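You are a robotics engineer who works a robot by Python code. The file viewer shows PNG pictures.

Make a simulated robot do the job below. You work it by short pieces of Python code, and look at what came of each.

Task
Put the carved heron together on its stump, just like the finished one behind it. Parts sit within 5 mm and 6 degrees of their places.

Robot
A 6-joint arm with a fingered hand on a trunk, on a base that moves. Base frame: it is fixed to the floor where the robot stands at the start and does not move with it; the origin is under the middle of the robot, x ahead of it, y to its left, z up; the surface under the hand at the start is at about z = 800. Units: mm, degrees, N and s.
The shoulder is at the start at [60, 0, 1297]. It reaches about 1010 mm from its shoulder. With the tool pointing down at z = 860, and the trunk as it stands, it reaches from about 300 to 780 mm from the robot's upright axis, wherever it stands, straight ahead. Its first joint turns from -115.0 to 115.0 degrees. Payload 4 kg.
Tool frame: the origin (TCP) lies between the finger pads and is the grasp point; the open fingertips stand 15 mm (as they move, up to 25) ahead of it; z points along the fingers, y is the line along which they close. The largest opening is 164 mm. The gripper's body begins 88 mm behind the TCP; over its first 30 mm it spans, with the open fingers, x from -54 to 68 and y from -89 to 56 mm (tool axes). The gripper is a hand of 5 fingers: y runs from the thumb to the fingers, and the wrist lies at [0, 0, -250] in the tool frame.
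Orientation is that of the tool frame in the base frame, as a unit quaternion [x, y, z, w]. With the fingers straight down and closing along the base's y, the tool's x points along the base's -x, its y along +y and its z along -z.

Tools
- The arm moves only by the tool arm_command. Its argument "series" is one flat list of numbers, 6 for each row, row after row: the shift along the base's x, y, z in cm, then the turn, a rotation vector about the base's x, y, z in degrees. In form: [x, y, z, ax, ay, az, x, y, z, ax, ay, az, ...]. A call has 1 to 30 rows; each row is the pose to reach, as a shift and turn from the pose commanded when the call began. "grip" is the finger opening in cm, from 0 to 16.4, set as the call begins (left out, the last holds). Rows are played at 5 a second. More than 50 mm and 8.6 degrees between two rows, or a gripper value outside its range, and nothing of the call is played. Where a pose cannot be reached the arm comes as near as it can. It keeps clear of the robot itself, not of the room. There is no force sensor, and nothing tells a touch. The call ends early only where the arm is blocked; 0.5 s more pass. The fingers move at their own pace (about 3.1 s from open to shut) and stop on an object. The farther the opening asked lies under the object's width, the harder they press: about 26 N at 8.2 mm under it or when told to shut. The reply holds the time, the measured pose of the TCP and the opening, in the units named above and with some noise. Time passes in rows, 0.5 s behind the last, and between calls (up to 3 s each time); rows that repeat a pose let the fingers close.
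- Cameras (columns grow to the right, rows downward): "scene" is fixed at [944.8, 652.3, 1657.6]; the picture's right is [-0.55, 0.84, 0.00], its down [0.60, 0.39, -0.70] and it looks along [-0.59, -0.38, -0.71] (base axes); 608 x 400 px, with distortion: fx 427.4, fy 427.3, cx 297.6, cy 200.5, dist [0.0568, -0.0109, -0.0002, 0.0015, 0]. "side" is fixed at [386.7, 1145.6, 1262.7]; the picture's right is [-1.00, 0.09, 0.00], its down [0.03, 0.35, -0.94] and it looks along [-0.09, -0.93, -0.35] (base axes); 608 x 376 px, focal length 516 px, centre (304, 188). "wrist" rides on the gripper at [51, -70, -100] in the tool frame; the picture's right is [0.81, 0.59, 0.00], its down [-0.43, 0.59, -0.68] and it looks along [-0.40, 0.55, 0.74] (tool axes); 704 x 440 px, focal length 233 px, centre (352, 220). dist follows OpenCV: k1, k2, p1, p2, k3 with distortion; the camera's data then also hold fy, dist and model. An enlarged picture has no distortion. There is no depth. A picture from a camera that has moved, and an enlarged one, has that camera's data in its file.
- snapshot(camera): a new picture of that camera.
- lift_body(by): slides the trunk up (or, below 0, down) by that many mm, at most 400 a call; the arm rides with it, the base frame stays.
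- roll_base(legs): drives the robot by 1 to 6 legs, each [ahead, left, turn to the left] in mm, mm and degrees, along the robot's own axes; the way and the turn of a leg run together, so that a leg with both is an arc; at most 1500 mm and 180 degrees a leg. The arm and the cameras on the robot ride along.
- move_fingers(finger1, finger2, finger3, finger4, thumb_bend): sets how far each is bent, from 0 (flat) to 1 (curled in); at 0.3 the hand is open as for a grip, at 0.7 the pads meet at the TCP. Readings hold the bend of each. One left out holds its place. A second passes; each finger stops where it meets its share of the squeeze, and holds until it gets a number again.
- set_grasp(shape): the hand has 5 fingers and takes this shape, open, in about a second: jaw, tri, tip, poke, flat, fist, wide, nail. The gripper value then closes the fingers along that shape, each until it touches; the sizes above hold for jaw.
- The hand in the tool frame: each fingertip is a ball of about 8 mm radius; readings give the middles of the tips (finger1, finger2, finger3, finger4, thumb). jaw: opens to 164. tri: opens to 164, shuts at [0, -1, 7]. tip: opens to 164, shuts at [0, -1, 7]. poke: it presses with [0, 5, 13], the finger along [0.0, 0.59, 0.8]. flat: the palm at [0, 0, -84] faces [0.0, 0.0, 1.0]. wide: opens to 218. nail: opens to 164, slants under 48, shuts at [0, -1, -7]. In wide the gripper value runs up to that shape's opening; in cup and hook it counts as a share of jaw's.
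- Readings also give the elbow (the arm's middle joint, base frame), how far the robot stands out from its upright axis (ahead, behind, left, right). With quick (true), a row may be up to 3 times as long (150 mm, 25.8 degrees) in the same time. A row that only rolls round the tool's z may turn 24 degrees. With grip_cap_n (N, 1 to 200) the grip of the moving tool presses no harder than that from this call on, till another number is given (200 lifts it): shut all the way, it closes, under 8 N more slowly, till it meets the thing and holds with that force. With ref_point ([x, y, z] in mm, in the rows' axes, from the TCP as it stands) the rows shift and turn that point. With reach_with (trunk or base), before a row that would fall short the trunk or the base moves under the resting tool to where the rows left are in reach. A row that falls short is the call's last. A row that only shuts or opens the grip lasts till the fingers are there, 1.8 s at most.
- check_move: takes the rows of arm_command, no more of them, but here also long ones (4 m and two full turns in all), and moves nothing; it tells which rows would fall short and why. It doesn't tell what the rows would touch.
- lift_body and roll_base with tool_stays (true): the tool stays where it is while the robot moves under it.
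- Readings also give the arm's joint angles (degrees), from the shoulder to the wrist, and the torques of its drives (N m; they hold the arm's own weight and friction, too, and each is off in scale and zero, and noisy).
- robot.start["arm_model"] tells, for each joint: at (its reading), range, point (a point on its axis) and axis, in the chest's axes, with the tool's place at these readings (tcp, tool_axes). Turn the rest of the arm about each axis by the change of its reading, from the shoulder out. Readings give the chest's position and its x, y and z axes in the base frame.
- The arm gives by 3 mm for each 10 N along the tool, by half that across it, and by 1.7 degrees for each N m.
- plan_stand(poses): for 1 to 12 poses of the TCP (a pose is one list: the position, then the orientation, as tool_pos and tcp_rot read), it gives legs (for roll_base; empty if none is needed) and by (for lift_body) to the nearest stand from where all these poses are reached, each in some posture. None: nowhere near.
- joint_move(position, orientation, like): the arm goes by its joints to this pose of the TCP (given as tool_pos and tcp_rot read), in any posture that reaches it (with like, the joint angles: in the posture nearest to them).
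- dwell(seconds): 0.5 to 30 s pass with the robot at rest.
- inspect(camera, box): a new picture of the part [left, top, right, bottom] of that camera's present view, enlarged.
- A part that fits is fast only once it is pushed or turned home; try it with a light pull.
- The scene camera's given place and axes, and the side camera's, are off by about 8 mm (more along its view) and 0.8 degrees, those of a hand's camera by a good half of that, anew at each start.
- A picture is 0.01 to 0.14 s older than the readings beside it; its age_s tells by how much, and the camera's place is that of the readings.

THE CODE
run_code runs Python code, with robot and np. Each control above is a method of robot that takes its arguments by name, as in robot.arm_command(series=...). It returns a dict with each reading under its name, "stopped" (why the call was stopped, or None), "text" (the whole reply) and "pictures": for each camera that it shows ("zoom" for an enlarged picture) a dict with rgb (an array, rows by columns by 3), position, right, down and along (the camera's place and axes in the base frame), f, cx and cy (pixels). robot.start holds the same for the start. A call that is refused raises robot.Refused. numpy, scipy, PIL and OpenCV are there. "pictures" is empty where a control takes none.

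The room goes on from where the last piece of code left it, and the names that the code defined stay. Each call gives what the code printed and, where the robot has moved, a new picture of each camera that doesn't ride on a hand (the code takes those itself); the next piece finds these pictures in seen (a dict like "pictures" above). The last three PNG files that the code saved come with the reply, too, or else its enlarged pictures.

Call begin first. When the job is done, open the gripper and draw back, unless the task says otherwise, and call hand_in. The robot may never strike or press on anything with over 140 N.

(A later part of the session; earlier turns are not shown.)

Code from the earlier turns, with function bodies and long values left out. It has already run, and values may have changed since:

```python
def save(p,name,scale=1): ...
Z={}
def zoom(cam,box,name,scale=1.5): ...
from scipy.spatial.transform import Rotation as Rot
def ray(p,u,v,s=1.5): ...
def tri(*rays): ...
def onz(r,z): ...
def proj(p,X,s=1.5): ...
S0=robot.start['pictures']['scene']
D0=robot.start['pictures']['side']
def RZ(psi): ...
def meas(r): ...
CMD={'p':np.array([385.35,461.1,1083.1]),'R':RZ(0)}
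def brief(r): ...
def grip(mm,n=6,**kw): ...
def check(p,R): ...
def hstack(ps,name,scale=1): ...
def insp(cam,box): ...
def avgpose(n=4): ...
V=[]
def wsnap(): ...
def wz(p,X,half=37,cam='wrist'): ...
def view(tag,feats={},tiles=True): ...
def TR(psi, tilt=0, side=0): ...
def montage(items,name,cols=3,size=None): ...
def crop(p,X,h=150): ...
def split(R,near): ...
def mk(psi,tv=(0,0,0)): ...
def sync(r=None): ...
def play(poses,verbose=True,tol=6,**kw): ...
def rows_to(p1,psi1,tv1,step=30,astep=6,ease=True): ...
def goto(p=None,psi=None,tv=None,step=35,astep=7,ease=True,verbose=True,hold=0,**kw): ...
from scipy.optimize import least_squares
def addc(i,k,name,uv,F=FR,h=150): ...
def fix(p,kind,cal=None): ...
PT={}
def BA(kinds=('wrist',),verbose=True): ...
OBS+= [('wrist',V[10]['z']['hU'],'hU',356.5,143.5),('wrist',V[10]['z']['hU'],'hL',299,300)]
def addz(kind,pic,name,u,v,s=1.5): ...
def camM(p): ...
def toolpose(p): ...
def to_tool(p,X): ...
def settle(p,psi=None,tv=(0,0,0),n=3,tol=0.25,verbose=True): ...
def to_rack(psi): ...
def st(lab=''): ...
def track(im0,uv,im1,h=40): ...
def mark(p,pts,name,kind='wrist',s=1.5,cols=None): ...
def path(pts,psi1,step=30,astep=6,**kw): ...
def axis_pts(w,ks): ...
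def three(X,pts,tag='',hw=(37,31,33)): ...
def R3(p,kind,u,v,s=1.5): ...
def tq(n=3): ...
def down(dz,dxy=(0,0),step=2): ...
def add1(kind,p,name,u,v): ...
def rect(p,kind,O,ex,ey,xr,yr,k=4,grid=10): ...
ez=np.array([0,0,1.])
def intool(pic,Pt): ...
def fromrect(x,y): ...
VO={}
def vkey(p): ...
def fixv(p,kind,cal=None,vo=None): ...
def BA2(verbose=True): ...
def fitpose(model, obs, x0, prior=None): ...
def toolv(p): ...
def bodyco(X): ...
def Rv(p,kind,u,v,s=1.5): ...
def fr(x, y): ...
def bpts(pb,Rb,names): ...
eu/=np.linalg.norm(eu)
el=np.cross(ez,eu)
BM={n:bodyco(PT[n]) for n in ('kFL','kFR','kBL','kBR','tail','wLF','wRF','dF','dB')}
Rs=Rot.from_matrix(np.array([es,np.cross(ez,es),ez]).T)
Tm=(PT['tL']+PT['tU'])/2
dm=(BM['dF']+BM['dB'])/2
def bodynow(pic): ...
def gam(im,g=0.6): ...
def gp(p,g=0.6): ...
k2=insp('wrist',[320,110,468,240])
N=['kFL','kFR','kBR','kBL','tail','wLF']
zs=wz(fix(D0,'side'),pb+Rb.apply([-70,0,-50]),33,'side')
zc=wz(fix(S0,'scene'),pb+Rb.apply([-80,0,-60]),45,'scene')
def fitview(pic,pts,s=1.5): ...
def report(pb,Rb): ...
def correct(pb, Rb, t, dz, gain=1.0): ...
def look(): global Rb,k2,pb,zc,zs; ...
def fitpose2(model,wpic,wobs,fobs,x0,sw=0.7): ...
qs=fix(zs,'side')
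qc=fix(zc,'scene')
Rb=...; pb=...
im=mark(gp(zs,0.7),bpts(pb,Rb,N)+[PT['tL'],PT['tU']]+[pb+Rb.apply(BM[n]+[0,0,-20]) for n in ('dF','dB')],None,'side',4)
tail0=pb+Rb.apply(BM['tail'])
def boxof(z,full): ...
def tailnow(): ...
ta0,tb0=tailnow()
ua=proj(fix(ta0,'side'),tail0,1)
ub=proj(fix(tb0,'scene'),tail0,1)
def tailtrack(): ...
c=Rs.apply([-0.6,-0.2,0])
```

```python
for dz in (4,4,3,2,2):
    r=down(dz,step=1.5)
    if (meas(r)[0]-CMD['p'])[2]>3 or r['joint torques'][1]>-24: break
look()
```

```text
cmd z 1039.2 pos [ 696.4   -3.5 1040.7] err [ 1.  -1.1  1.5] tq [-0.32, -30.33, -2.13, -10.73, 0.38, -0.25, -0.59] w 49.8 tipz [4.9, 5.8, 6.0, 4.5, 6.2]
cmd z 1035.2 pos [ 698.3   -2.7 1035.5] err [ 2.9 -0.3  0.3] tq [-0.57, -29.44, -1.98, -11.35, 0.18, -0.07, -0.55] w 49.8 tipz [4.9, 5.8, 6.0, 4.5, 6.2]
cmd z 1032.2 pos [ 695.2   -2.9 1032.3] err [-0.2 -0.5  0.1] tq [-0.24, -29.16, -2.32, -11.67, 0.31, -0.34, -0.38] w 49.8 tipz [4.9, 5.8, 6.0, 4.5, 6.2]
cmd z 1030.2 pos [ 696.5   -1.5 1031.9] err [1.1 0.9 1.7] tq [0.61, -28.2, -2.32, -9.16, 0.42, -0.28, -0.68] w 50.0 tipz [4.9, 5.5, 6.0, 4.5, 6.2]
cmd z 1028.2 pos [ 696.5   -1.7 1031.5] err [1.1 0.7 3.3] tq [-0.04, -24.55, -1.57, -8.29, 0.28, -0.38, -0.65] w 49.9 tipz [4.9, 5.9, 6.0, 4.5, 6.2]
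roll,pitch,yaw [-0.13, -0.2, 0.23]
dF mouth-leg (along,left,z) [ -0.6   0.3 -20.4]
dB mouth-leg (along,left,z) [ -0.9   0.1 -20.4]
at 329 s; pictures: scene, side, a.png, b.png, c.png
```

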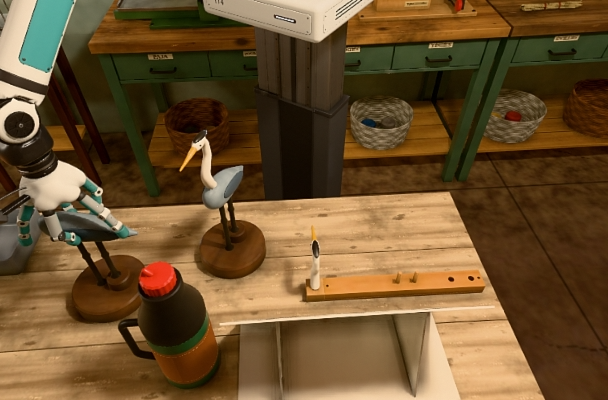

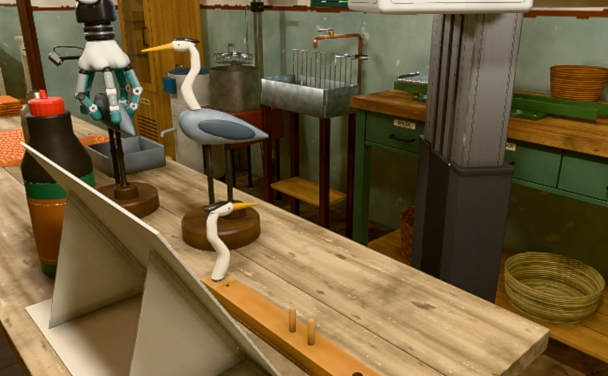

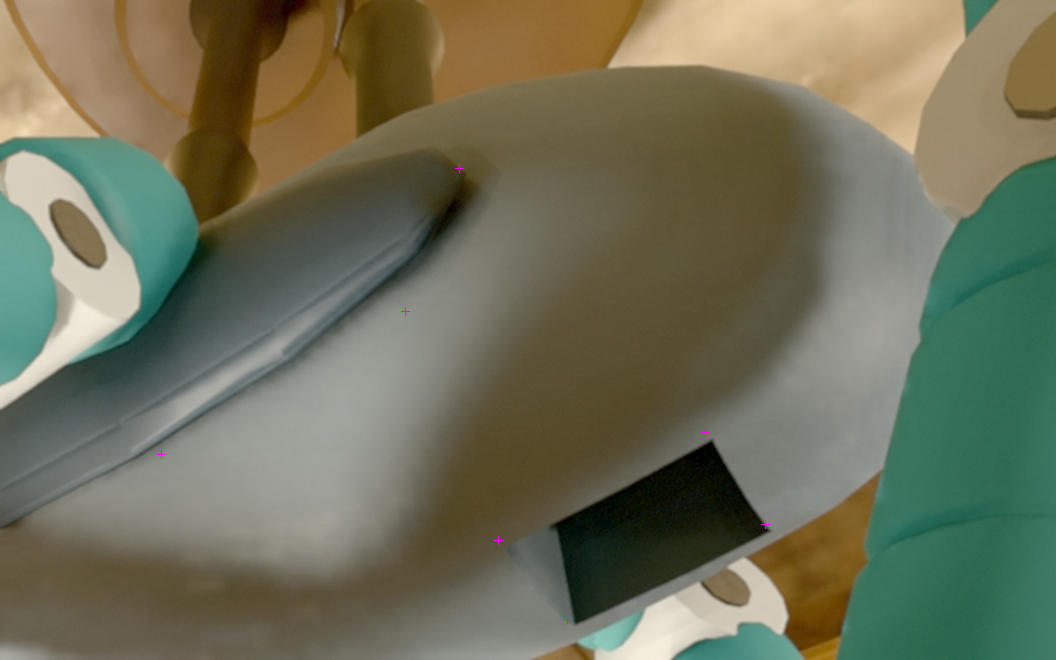

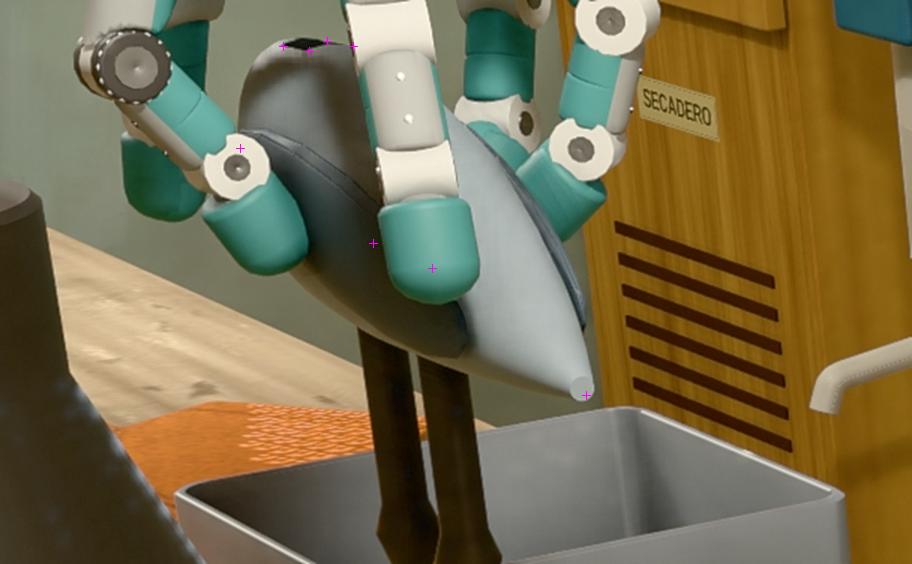

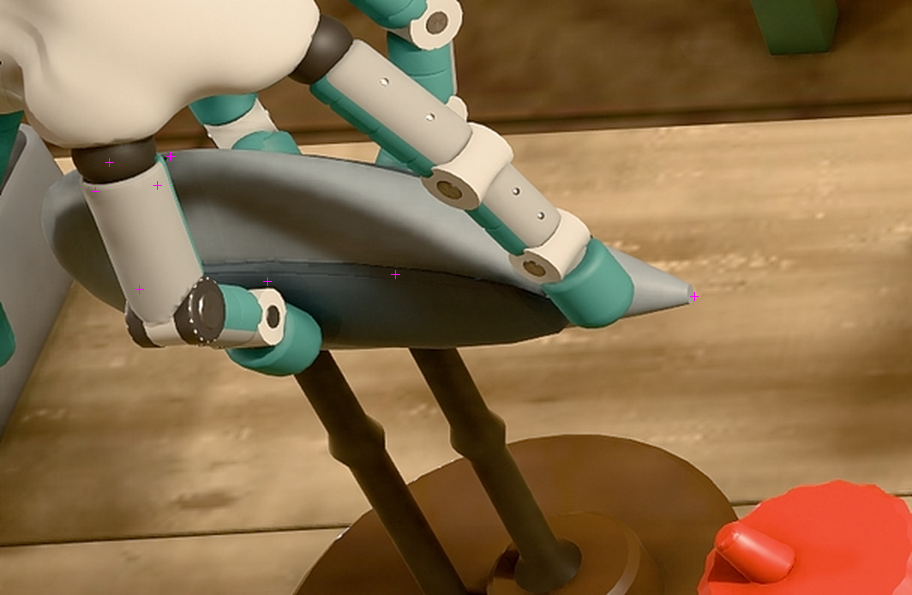

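```python
down(-2.5)
r=grip(56,5); r=grip(85,6); print(r['fingertips'])
goto(CMD['p']+[0,0,70],step=10)
goto(CMD['p']+[0,0,60],CMD['psi'],(0,0,0))
r=robot.set_grasp(shape='jaw'); r=grip(40,10)
KS=Tm+Rs.apply(-dm); print(KS)
SB={n:KS+Rs.apply(BM[n]) for n in BM}
n0=len(V)
for p,psi in [([725,-35,1170],-200),([722,-32,1170],-110),([722,-32,1170],-20)]:
    goto(p,psi); view('k',{'K':KS},tiles=False)
print(n0)
P=[SB[n] for n in ('kFL','kFR','kBR','kBL')]
hstack([mark(gp(V[i]['z']['K']),P,None,s=1) for i in (n0,n0+1)],'a.png'); hstack([mark(gp(V[n0+2]['z']['K']),P,None,s=1)],'b.png')
Z['s_b']=wz(fix(S0,'scene'),KS+Rs.apply([-60,0,-30]),42,'scene'); Z['d_b']=wz(fix(D0,'side'),KS+Rs.apply([-60,0,-30]),31,'side')
P+=[SB['tail'],SB['wLF']]
hstack([mark(Z['s_b'],P,None,'scene',1.25),mark(Z['d_b'],P,None,'side',1.25)],'c.png')
```

```text
cmd z 1030.7 pos [ 695.5   -2.4 1030.8] err [ 0.1 -0.   0.1] tq [-0.29, -28.11, -2.64, -9.96, 0.18, -0.19, -0.52] w 49.9 tipz [4.9, 5.9, 6.0, 4.5, 6.2]
t 331.5 pos [ 695.9   -2.  1030.7] err [ 0.5  0.4 -0. ] roterr [-0.46, -0.0, 0.2] w 55.6 stop None
t 333.5 pos [ 695.9   -2.  1030.7] err [ 0.5  0.4 -0. ] roterr [-0.46, -0.0, 0.2] w 84.9 stop None
[[111.7, -37.1, -11.2], [29.2, 40.6, 7.2], [-29.6, 41.2, 5.3], [-112.2, -37.1, -10.9], [0.2, -50.4, 7.0]]
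t 336.1 pos [ 696.5   -3.8 1100.2] err [ 1.1 -1.4 -0.5] roterr [-0.46, -0.0, 0.2] w 85.0 stop None
t 337.0 pos [ 698.9   -2.2 1163. ] err [3.5 0.2 2.3] roterr [-0.26, -0.25, 0.09] w 85.0 stop None
t 342.5 pos [ 698.8   -2.1 1162.8] err [3.4 0.3 2.1] roterr [-0.15, -0.05, 0.09] w 39.8 stop None
[ 722.4  -31.2 1062.9]
t 344.4 pos [ 725.9  -34.7 1171.1] err [0.9 0.3 1.1] roterr [-0.13, -0.09, 0.08] w 39.8 stop None
t 349.4 pos [ 724.   -30.  1170.6] err [2.  2.  0.6] roterr [-0.09, -0.07, 0.05] w 39.8 stop None
t 354.3 pos [ 722.5  -33.6 1170.9] err [ 0.5 -1.6  0.9] roterr [0.04, 0.23, -0.15] w 39.8 stop None
20
at 355 s; pictures: scene, side, a.png, b.png, c.png
```

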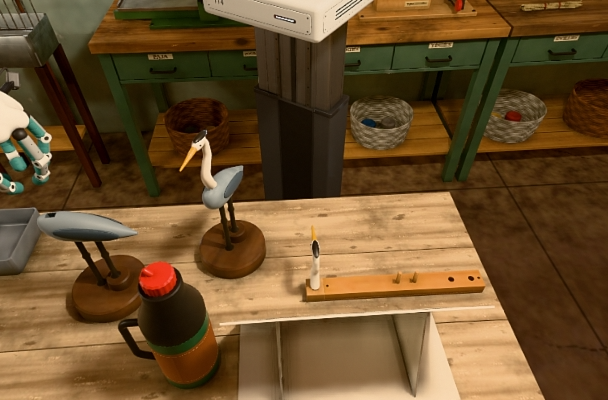

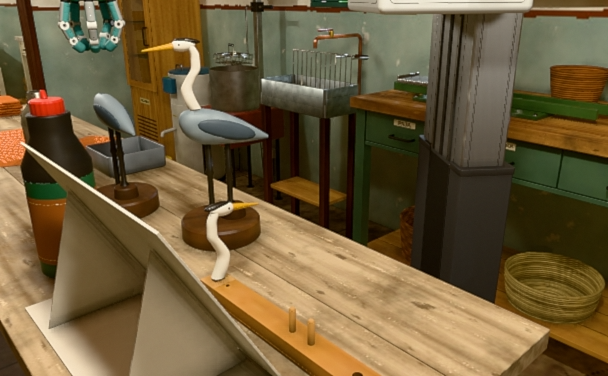

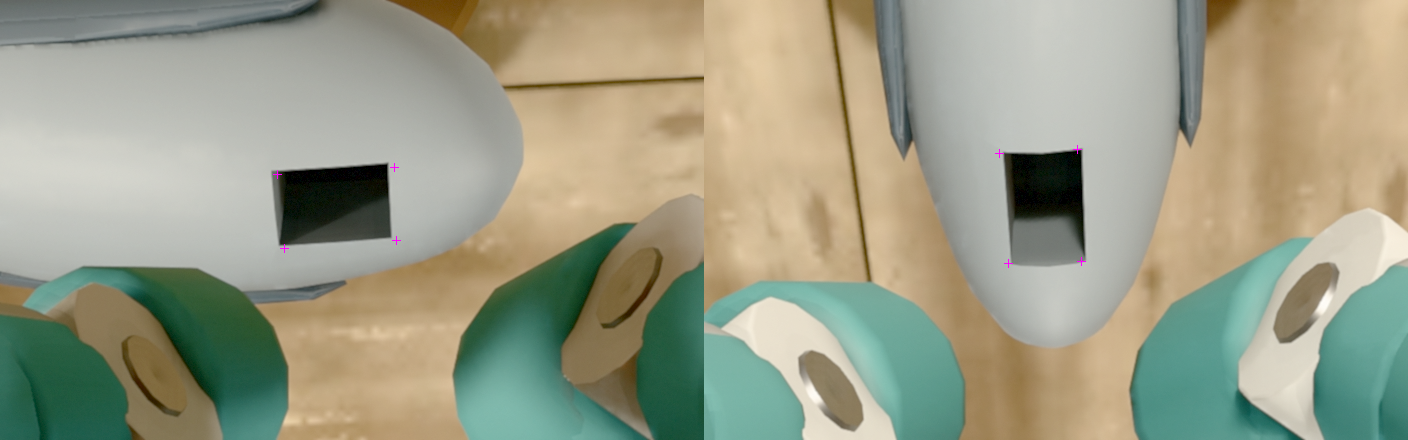

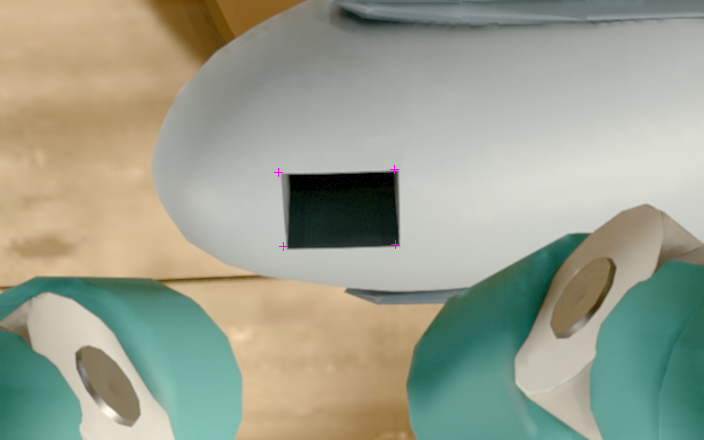

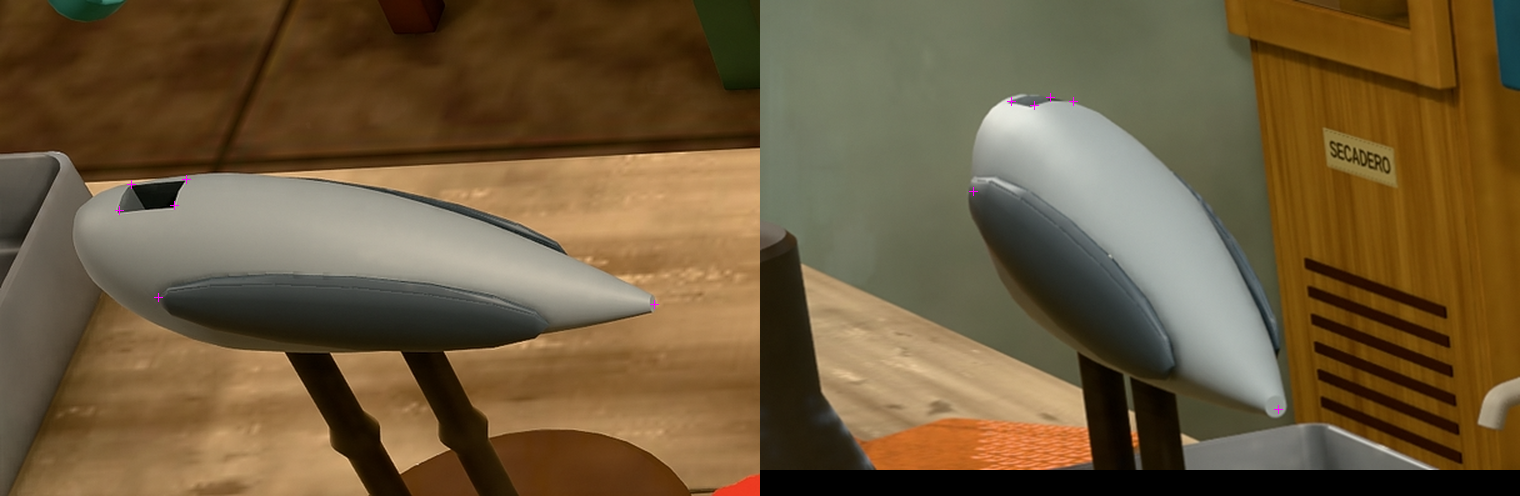

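```python
for i,L in {20:{'BL':(272,171),'FL':(388,163),'FR':(391,237),'BR':(279,245)},21:{'BR':(299,153),'BL':(378,149),'FL':(381,261),'FR':(308,264)},22:{'FR':(281,173),'BR':(398,170),'BL':(399,245),'FL':(287,249)}}.items():
    for n,uv in L.items(): add1('wrist',V[i]['z']['K'],'q'+n,*uv)
for n,uv in {'FL':(120,211),'FR':(131,184),'BR':(187,180),'BL':(175,206)}.items(): addz('scene',Z['s_b'],'q'+n,*uv,s=1.25)
addz('scene',Z['s_b'],'qtail',653,302,1.25); addz('side',Z['d_b'],'qtail',1276-760,406,1.25)
BA2(False)
KS=np.mean([PT['q'+n] for n in ('FL','FR','BL','BR')],0); h=KS-PT['qtail']; print(KS,np.degrees(np.arctan2(h[1],h[0])),[Rs.inv().apply(PT['q'+n]-KS) for n in ('FL','FR','BL','BR','tail')])
goto([700,-30,1280],-30,verbose=False)
path([[570,-50,1400],[440,200,1400],[400,380,1330],[410,430,1150]],-30)
NB=PT['sA']-eu*21; print(NB, (PT['rbeak']-NB)@eu,(PT['rbeak']-NB)@el)
Z['d_neck']=insp('side',[180,190,280,295])
save(rect(Z['d_neck'],'side',NB*[1,1,0]+[0,0,800],el,ez,(-50,110),(10,180),5),'a.png')
# view from along the rack, tilted, to see the neck side-on
goto(NB*[1,1,0]+eu*60+el*25+[0,0,1040],-107.5)
d=view('n',{},tiles=False); Z['w_n1']=wz(fix(d['full'],'wrist'),NB+el*25+[0,0,70],70); save(Z['w_n1'],'b.png',1.5)
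save(rect(Z['w_n1'],'wrist',NB*[1,1,0]+[0,0,800],el,ez,(-50,110),(10,180),5),'c.png')
```

```text
wrist [0.72, 2.68, -2.66, -0.02, 0.29, 0.28] +- [0.26, 1.14, 1.3, 0.06, 0.07, 0.07]
scene [14.71, -0.13, 5.1, 0.41, -0.15, 0.68] +- [2.21, 2.19, 1.25, 0.12, 0.12, 0.04]
side [1.34, 4.49, 1.42, 0.26, -0.05, 0.13] +- [1.4, 2.11, 2.14, 0.1, 0.1, 0.11]
rms 0.12076393771357637 view offs sd [0.36, 0.46, 0.42, 0.02, 0.02, 0.02]
[ 722.6  -30.6 1063. ] -53.54869706774215 [array([ 8.8,  5.9, -0.4]), array([ 8.9, -5.8, -0.5]), array([-8.8,  5.8,  0.5]), array([-8.8, -5.9,  0.4]), array([-140.6,   -0.2,  -64.6])]
t 364.0 pos [ 409.3  429.8 1151.6] err [-0.7 -0.2  1.6] roterr [0.2, 0.3, 0.2] w 39.8 stop None
[453.7 399.9 828.9] -7.962712308489581 87.39058067272859
t 367.7 pos [ 399.7  434.1 1041. ] err [1.7 0.7 1. ] roterr [0.02, 0.16, 0.25] w 39.8 stop None
at 368 s; pictures: scene, side, a.png, b.png, c.png
```

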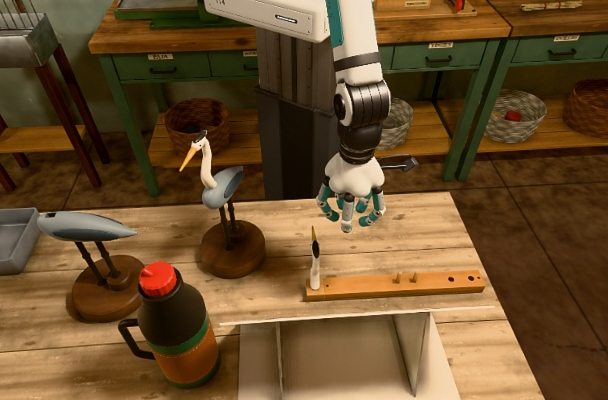

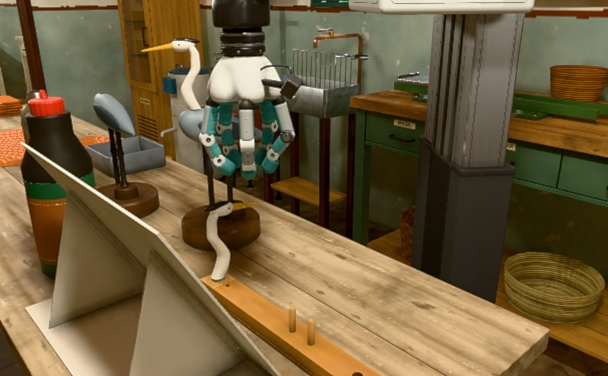

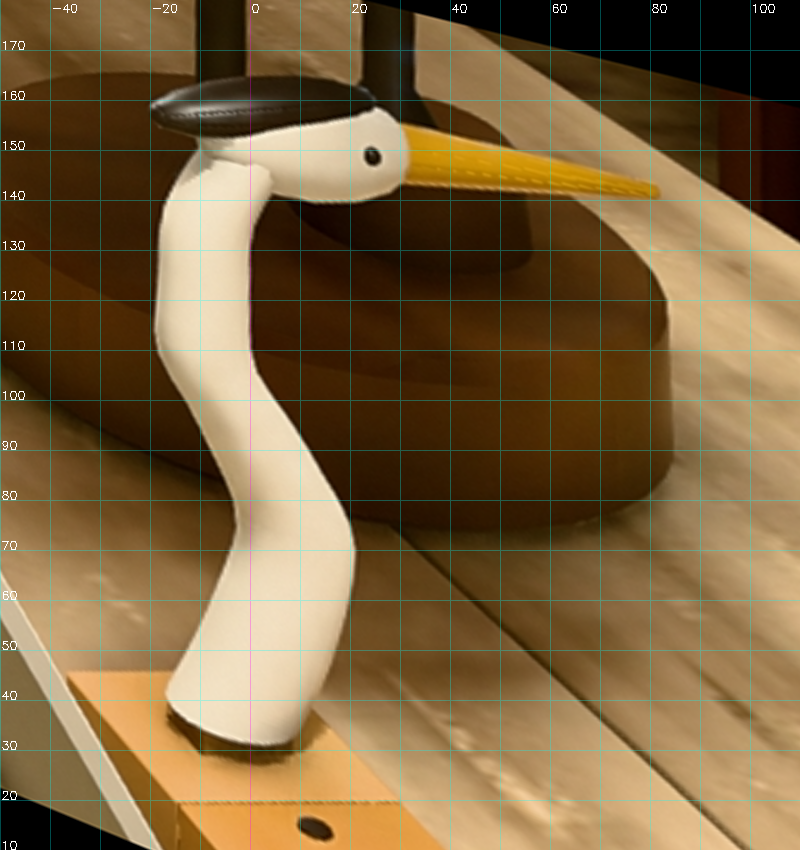

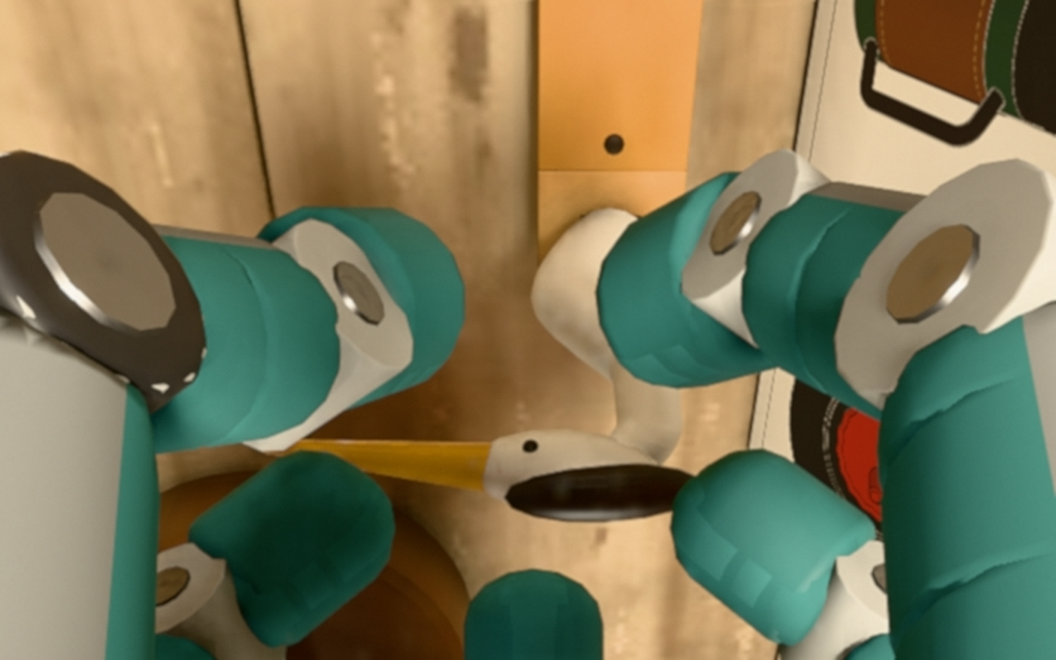

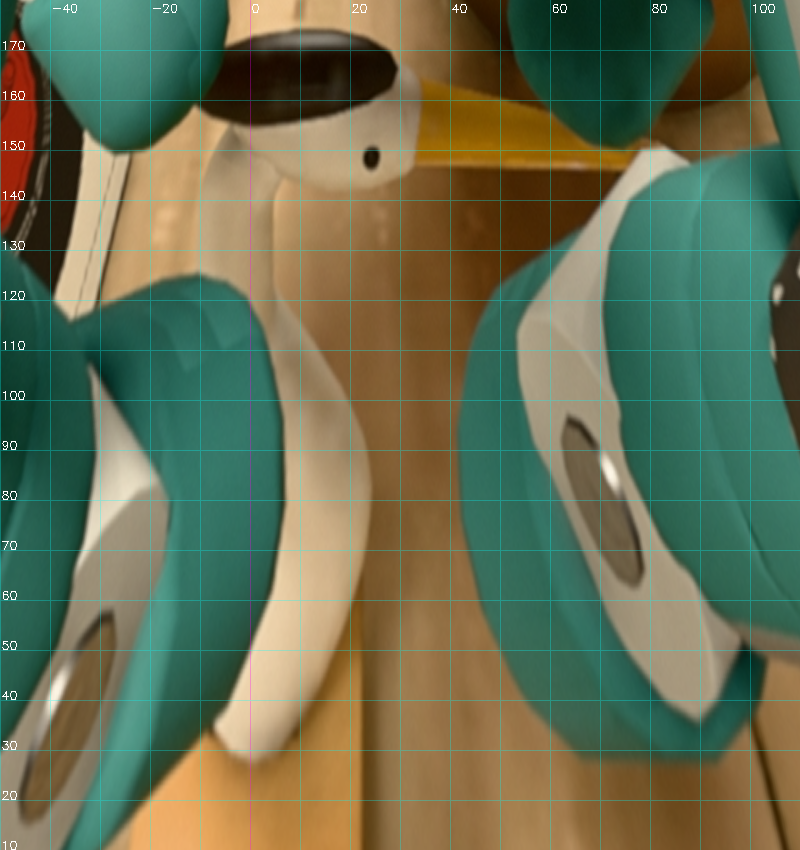

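```python
NB=PT['sA']-eu*27
goto(NB*[1,1,0]+eu*20+el*25+[0,0,1040],-107.5,grip=15.0,hold=10)
NV=[]
for off,psi in [(eu*15+el*20,-107.5),(el*50,-17.5),(-eu*5+el*25,72.5)]:
    goto(NB*[1,1,0]+off+[0,0,1030],psi)
    r=robot.dwell(seconds=.5); w=wsnap(); NV.append(wz(fix(w,'wrist'),NB+el*22+[0,0,85],68))
for z_,n in zip(NV,('a.png','b.png','c.png')): save(z_,n,1.5)
```

```text
t 370.7 pos [ 425.4  397.8 1041.1] err [0.1 1.4 1.1] roterr [0.09, 0.07, 0.41] w 150.5 stop None
t 371.4 pos [ 432.8  394.2 1031.1] err [ 0.5 -1.1  1.1] roterr [-0.07, 0.09, 0.25] w 150.5 stop None
t 376.3 pos [ 419.1  365.3 1029.8] err [ 2.1 -0.1 -0.2] roterr [-0.21, 0.15, 0.12] w 150.5 stop None
t 380.9 pos [ 440.9  375.2 1030.4] err [ 0.8 -1.1  0.4] roterr [-0.23, 0.12, 0.09] w 150.5 stop None
at 381 s; pictures: scene, side, a.png, b.png, c.png
```

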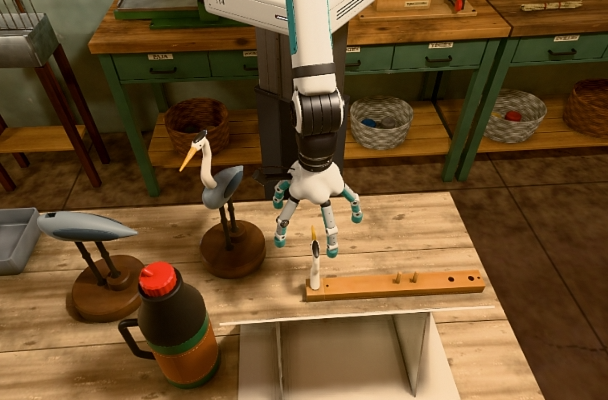

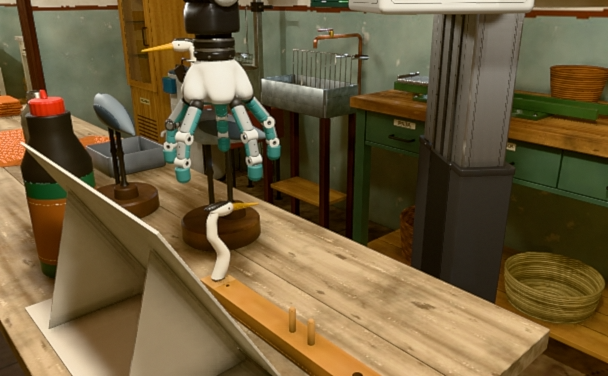

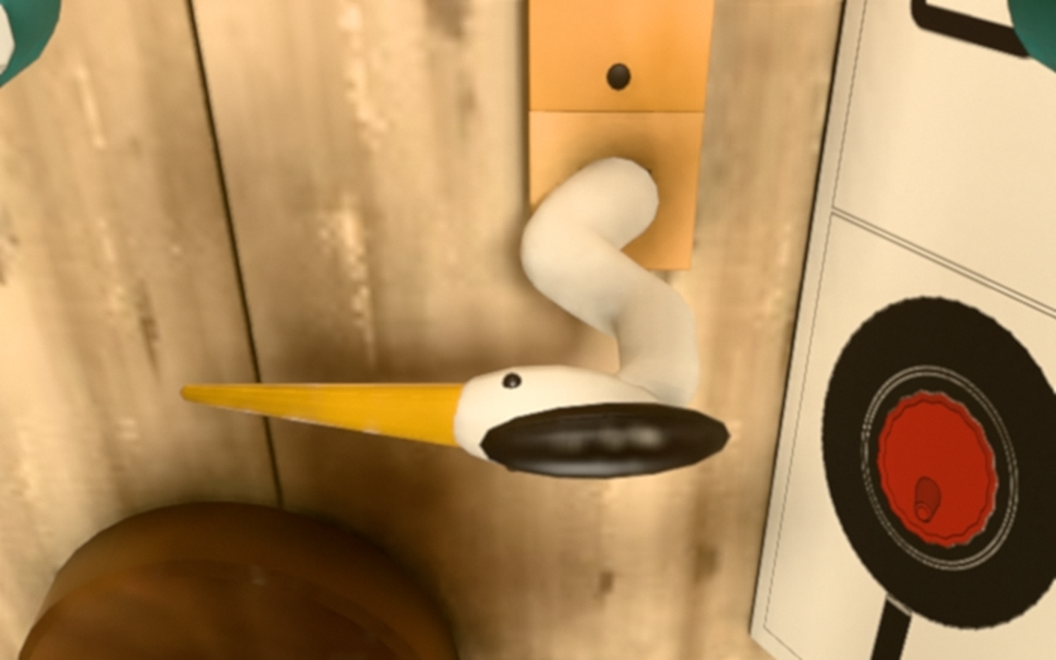

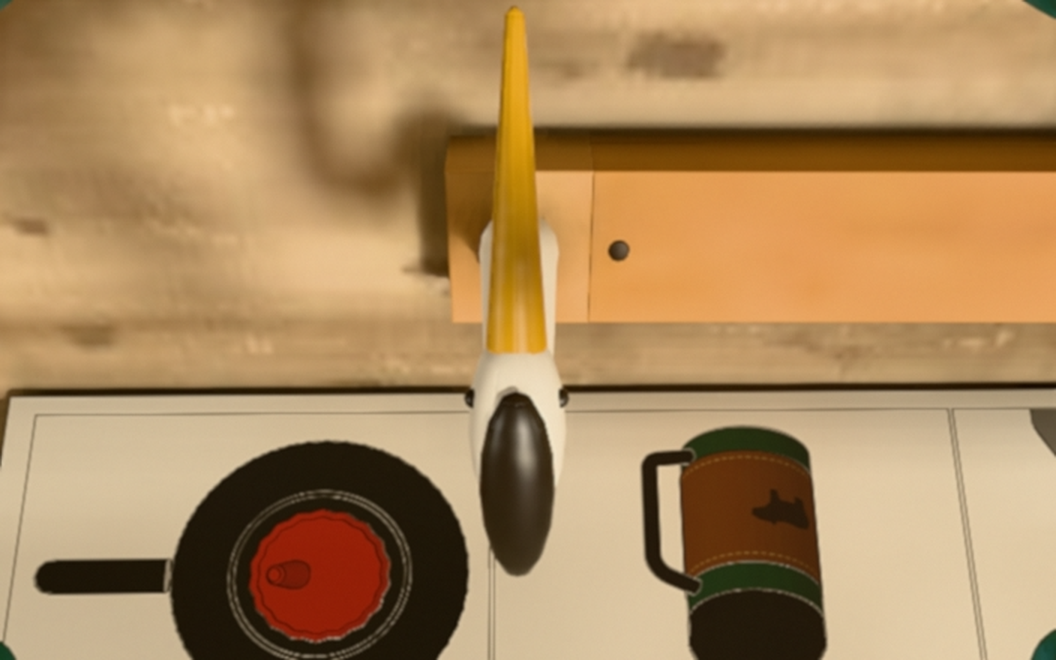

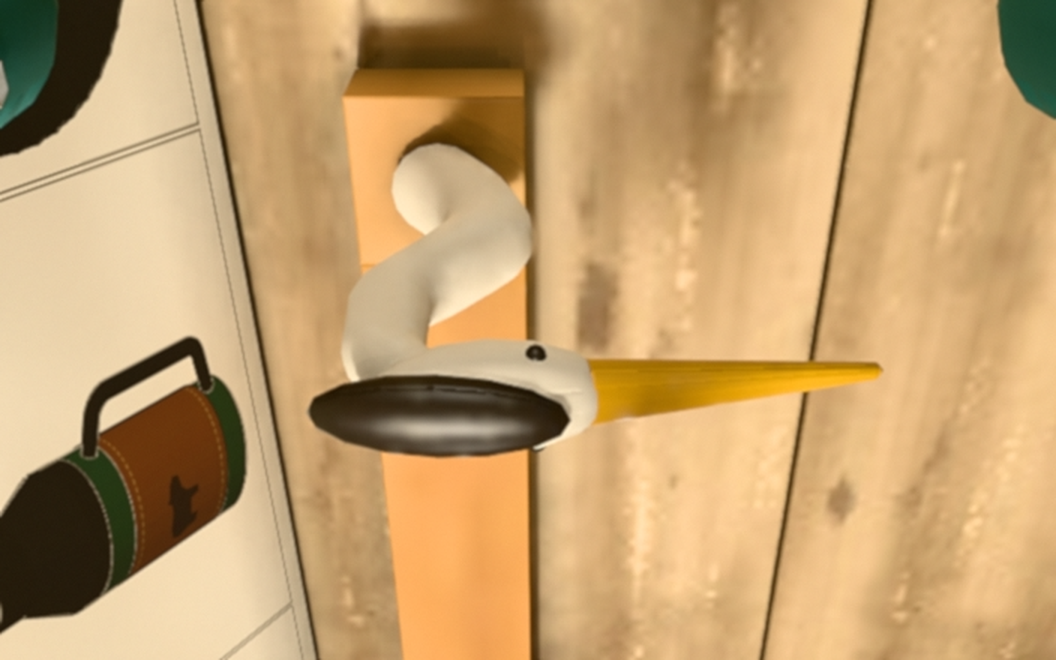

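```python
NBo=(PT['sA']-eu*21)*[1,1,0]+[0,0,800]
for n,(x,y) in {'eR':(372,156),'nbeak':(661,191),'crest':(150,110)}.items(): OBS.append(('side',Z['d_neck'],n,*proj(fix(Z['d_neck'],'side'),NBo+el*(x/5-50)+ez*(180-y/5),1)))
for i,L in enumerate([{'nbeak':(181,393),'crest':(731,436),'eR':(512,381),'sA':(618,76)},{'nbeak':(514,6),'eL':(469,398),'eR':(564,398),'sA':(619,250)},{'nbeak':(883,369),'crest':(308,413),'eL':(536,353)}]):
    for n,uv in L.items(): addz('wrist',NV[i],n,*uv)
for n,uv in {'nbeak':(420,37),'eL':(408,172),'eR':(467,170),'crest':(450,268),'sA':(524,460)}.items(): addz('scene','s_neck',n,*uv)
BA2(False)
for n in ('nbeak','crest','eL','eR'): print(n,PT[n],np.array([(PT[n]-PT['sA'])@eu,(PT[n]-PT['sA'])@el,PT[n][2]-PT['sA'][2]]))
un=np.mean([(PT[n]-PT['sA'])@eu for n in ('nbeak','crest','eL','eR')]); NB=PT['sA']+eu*un; print(un,NB)
save(rect(Z['d_neck'],'side',NB,el,ez,(-50,110),(-20,150),5),'a.png')
hstack([rect(NV[0],'wrist',NB,el,ez,(-40,60),(-20,150),5),rect(NV[2],'wrist',NB,el,ez,(-40,60),(-20,150),5)],'b.png')
```

```text
wrist [0.77, 2.83, -3.08, -0.0, 0.27, 0.35] +- [0.23, 1.12, 1.27, 0.05, 0.05, 0.05]
scene [15.48, -0.73, 5.5, 0.36, -0.18, 0.65] +- [1.63, 1.91, 1.25, 0.1, 0.09, 0.04]
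side [2.16, 3.83, 2.34, 0.16, -0.11, 0.2] +- [0.98, 1.91, 1.59, 0.08, 0.07, 0.08]
rms 0.1367925089493965 view offs sd [0.38, 0.45, 0.43, 0.02, 0.02, 0.02]
nbeak [387.7 341.1 937. ] [-28.3  87.7 109.4]
crest [470.9 402.2 953. ] [-28.4 -15.4 125.4]
eL [444.2 371.7 948.5] [-37.1  24.1 120.9]
eR [433.8 385.8 948.3] [-19.6  24.1 120.7]
-28.365004547888688 [458.4 393.1 827.6]
at 381 s; pictures: a.png, b.png
```

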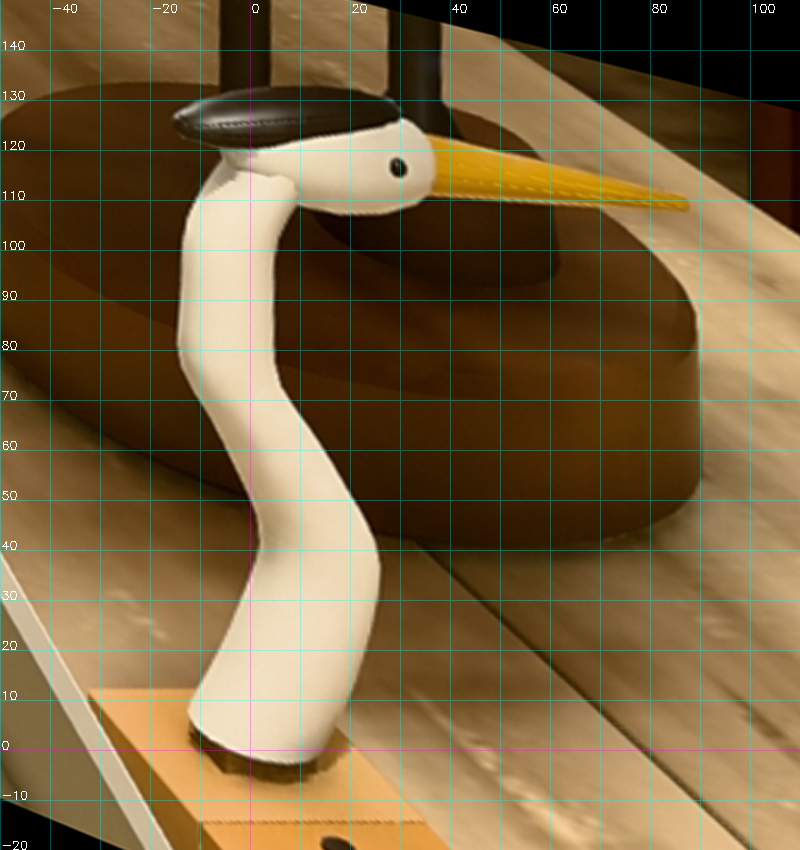

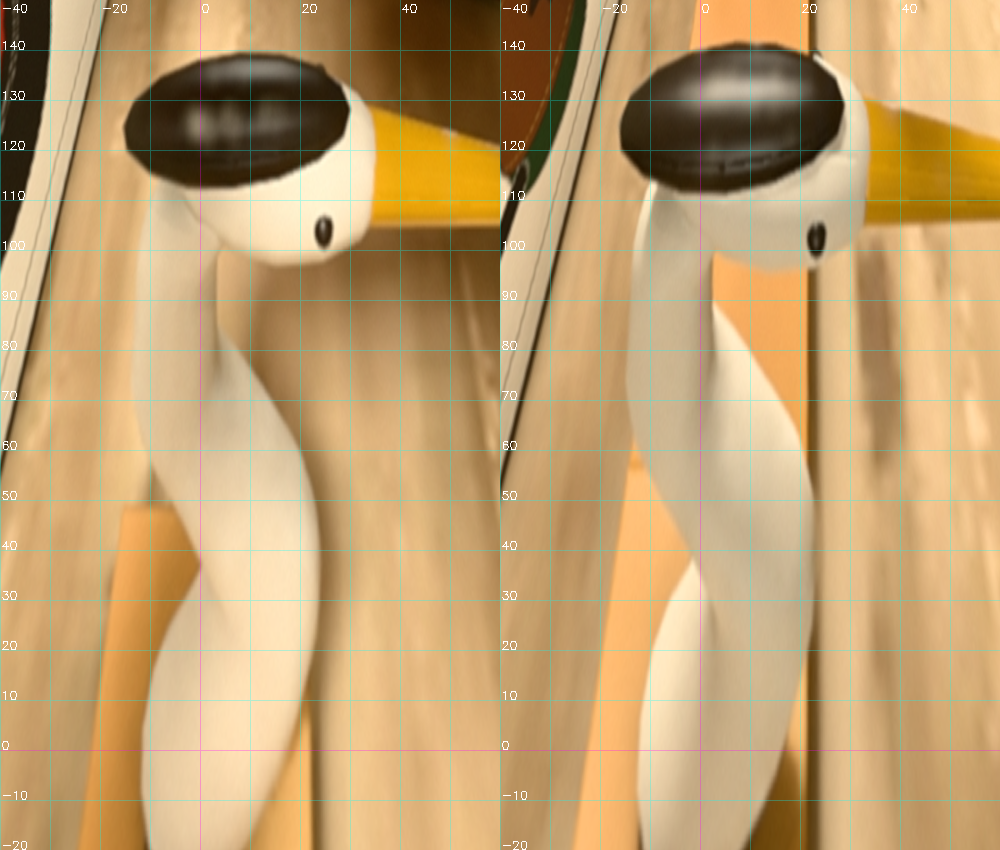

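```python
GN=NB-el*5.0+[0,0,92.5]; print(GN, np.degrees(np.arctan2(el[1],el[0])))
psiN=np.degrees(np.arctan2(el[1],el[0]))+360-306; print(psiN)
off=np.array([-1.0,0.3,-0.5])
goto(GN+off+[0,0,110],psiN,(0,0,0),grip=7.2)
goto(GN+off+[0,0,50],step=15)
goto(GN+off,step=8)
BOXN=[232,110,472,300]
w=insp('wrist',BOXN); t,R=toolpose(w); print(t-GN)
mark(w,[t+R.apply([0,0,k]) for k in (-10,7,20)],'a.png')
hstack([wz(fix(D0,'side'),GN,55,'side'),wz(fix(S0,'scene'),GN,45,'scene')],'b.png',1.25)
```

```text
[462.4 396.  920.1] -143.6195578157098
-89.61955781570981
t 389.0 pos [ 462.5  396.9 1028.5] err [ 1.1  0.6 -1.1] roterr [-0.16, 0.16, 0.27] w 70.7 stop None
t 390.8 pos [463.7 397.2 970.6] err [2.3 0.9 1. ] roterr [-0.16, 0.16, 0.27] w 70.7 stop None
t 393.2 pos [463.2 396.4 920.8] err [1.8 0.1 1.2] roterr [-0.24, 0.08, 0.27] w 70.7 stop None
[ 1.9 -1.7 -0.6]
at 393 s; pictures: scene, side, a.png, b.png
```

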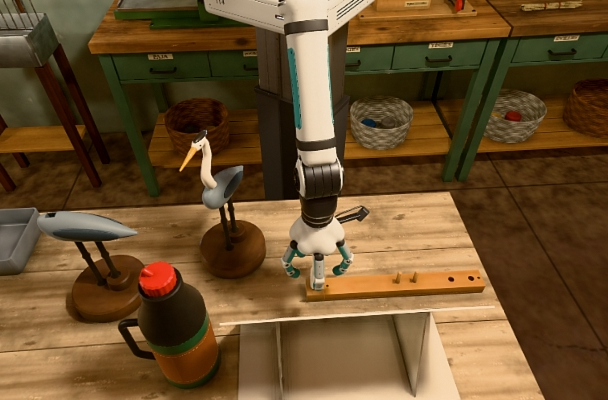

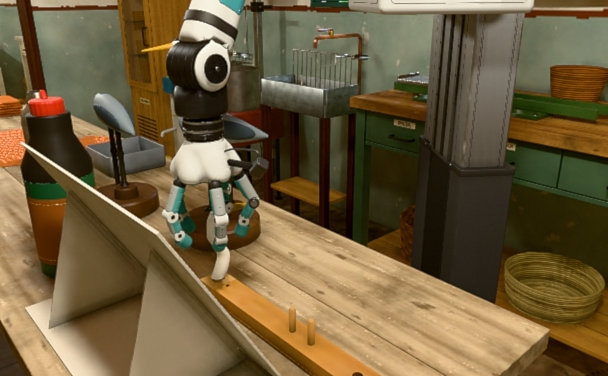

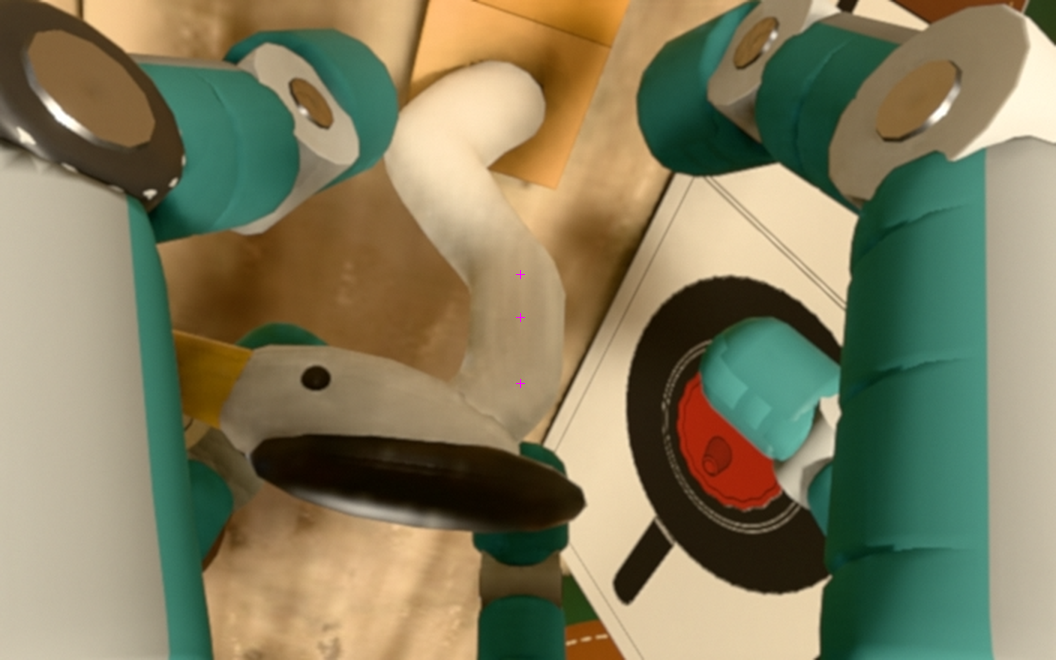

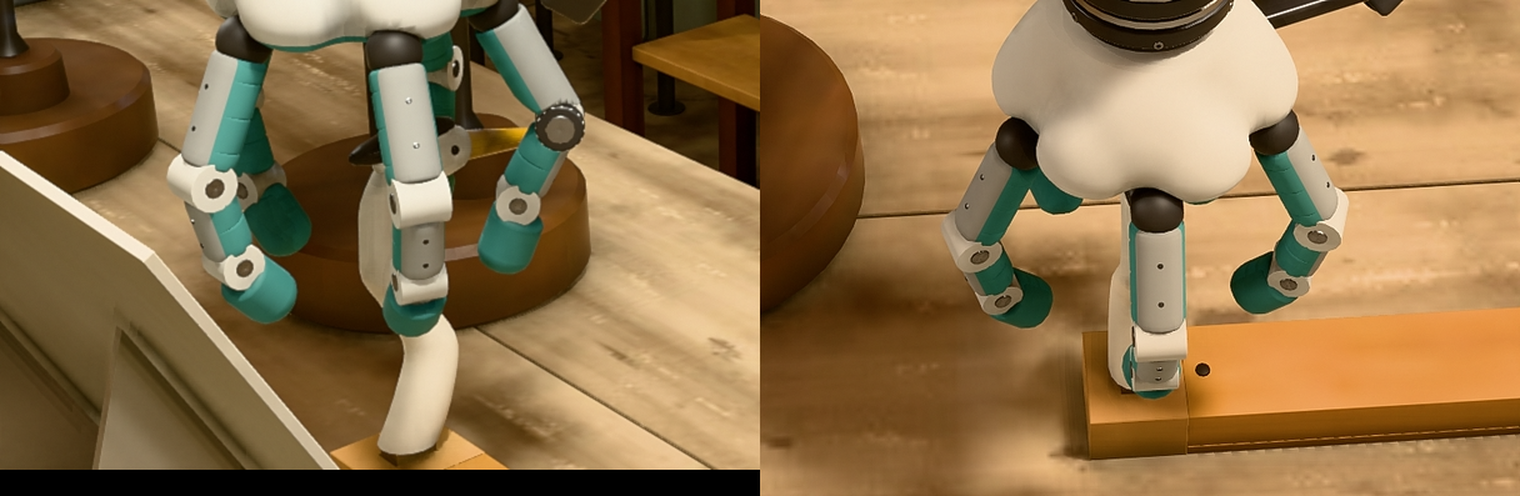

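```python
fitview(w,[(PT['eR'],316,378),(PT['crest'],585,502)]); t,R=toolv(w); e=t-GN; print(e)
if np.hypot(*e[:2])>0.8: goto(CMD['p']-e*[1,1,0]*0.9,hold=1)
n0_=insp('wrist',BOXN)
r=grip(30,5); n1_=insp('wrist',BOXN)
r=grip(0,8,grip_cap_n=15); print(r['fingertips'])
n2_=insp('wrist',BOXN); t,R=toolpose(n2_)
mark(n1_,[t+R.apply([0,0,k]) for k in (-10,7,20)],'a.png');mark(n2_,[t+R.apply([0,0,k]) for k in (-10,7,20)],'b.png')
hstack([wz(fix(D0,'side'),GN-[0,0,20],55,'side'),wz(fix(S0,'scene'),GN-[0,0,20],45,'scene')],'c.png',1.25)
```

```text
view off [-0.34, 1.26, 0.31]
[ 1.6 -0.4 -0.3]
t 393.8 pos [461.6 396.8 920.3] err [1.6 0.1 0.7] roterr [-0.16, 0.16, 0.27] w 70.7 stop None
t 395.8 pos [461.6 396.7 920.2] err [ 1.6 -0.   0.6] roterr [-0.16, 0.16, 0.27] w 29.3 stop None
t 398.2 pos [461.6 396.6 920.1] err [ 1.6 -0.1  0.5] roterr [-0.16, 0.16, 0.43] w 7.0 stop None
[[11.3, -3.1, 5.2], [8.1, 11.9, 7.0], [-8.3, 10.9, 6.8], [-11.6, -3.9, 6.4], [0.0, -11.2, 7.3]]
at 398 s; pictures: scene, side, a.png, b.png, c.png
```

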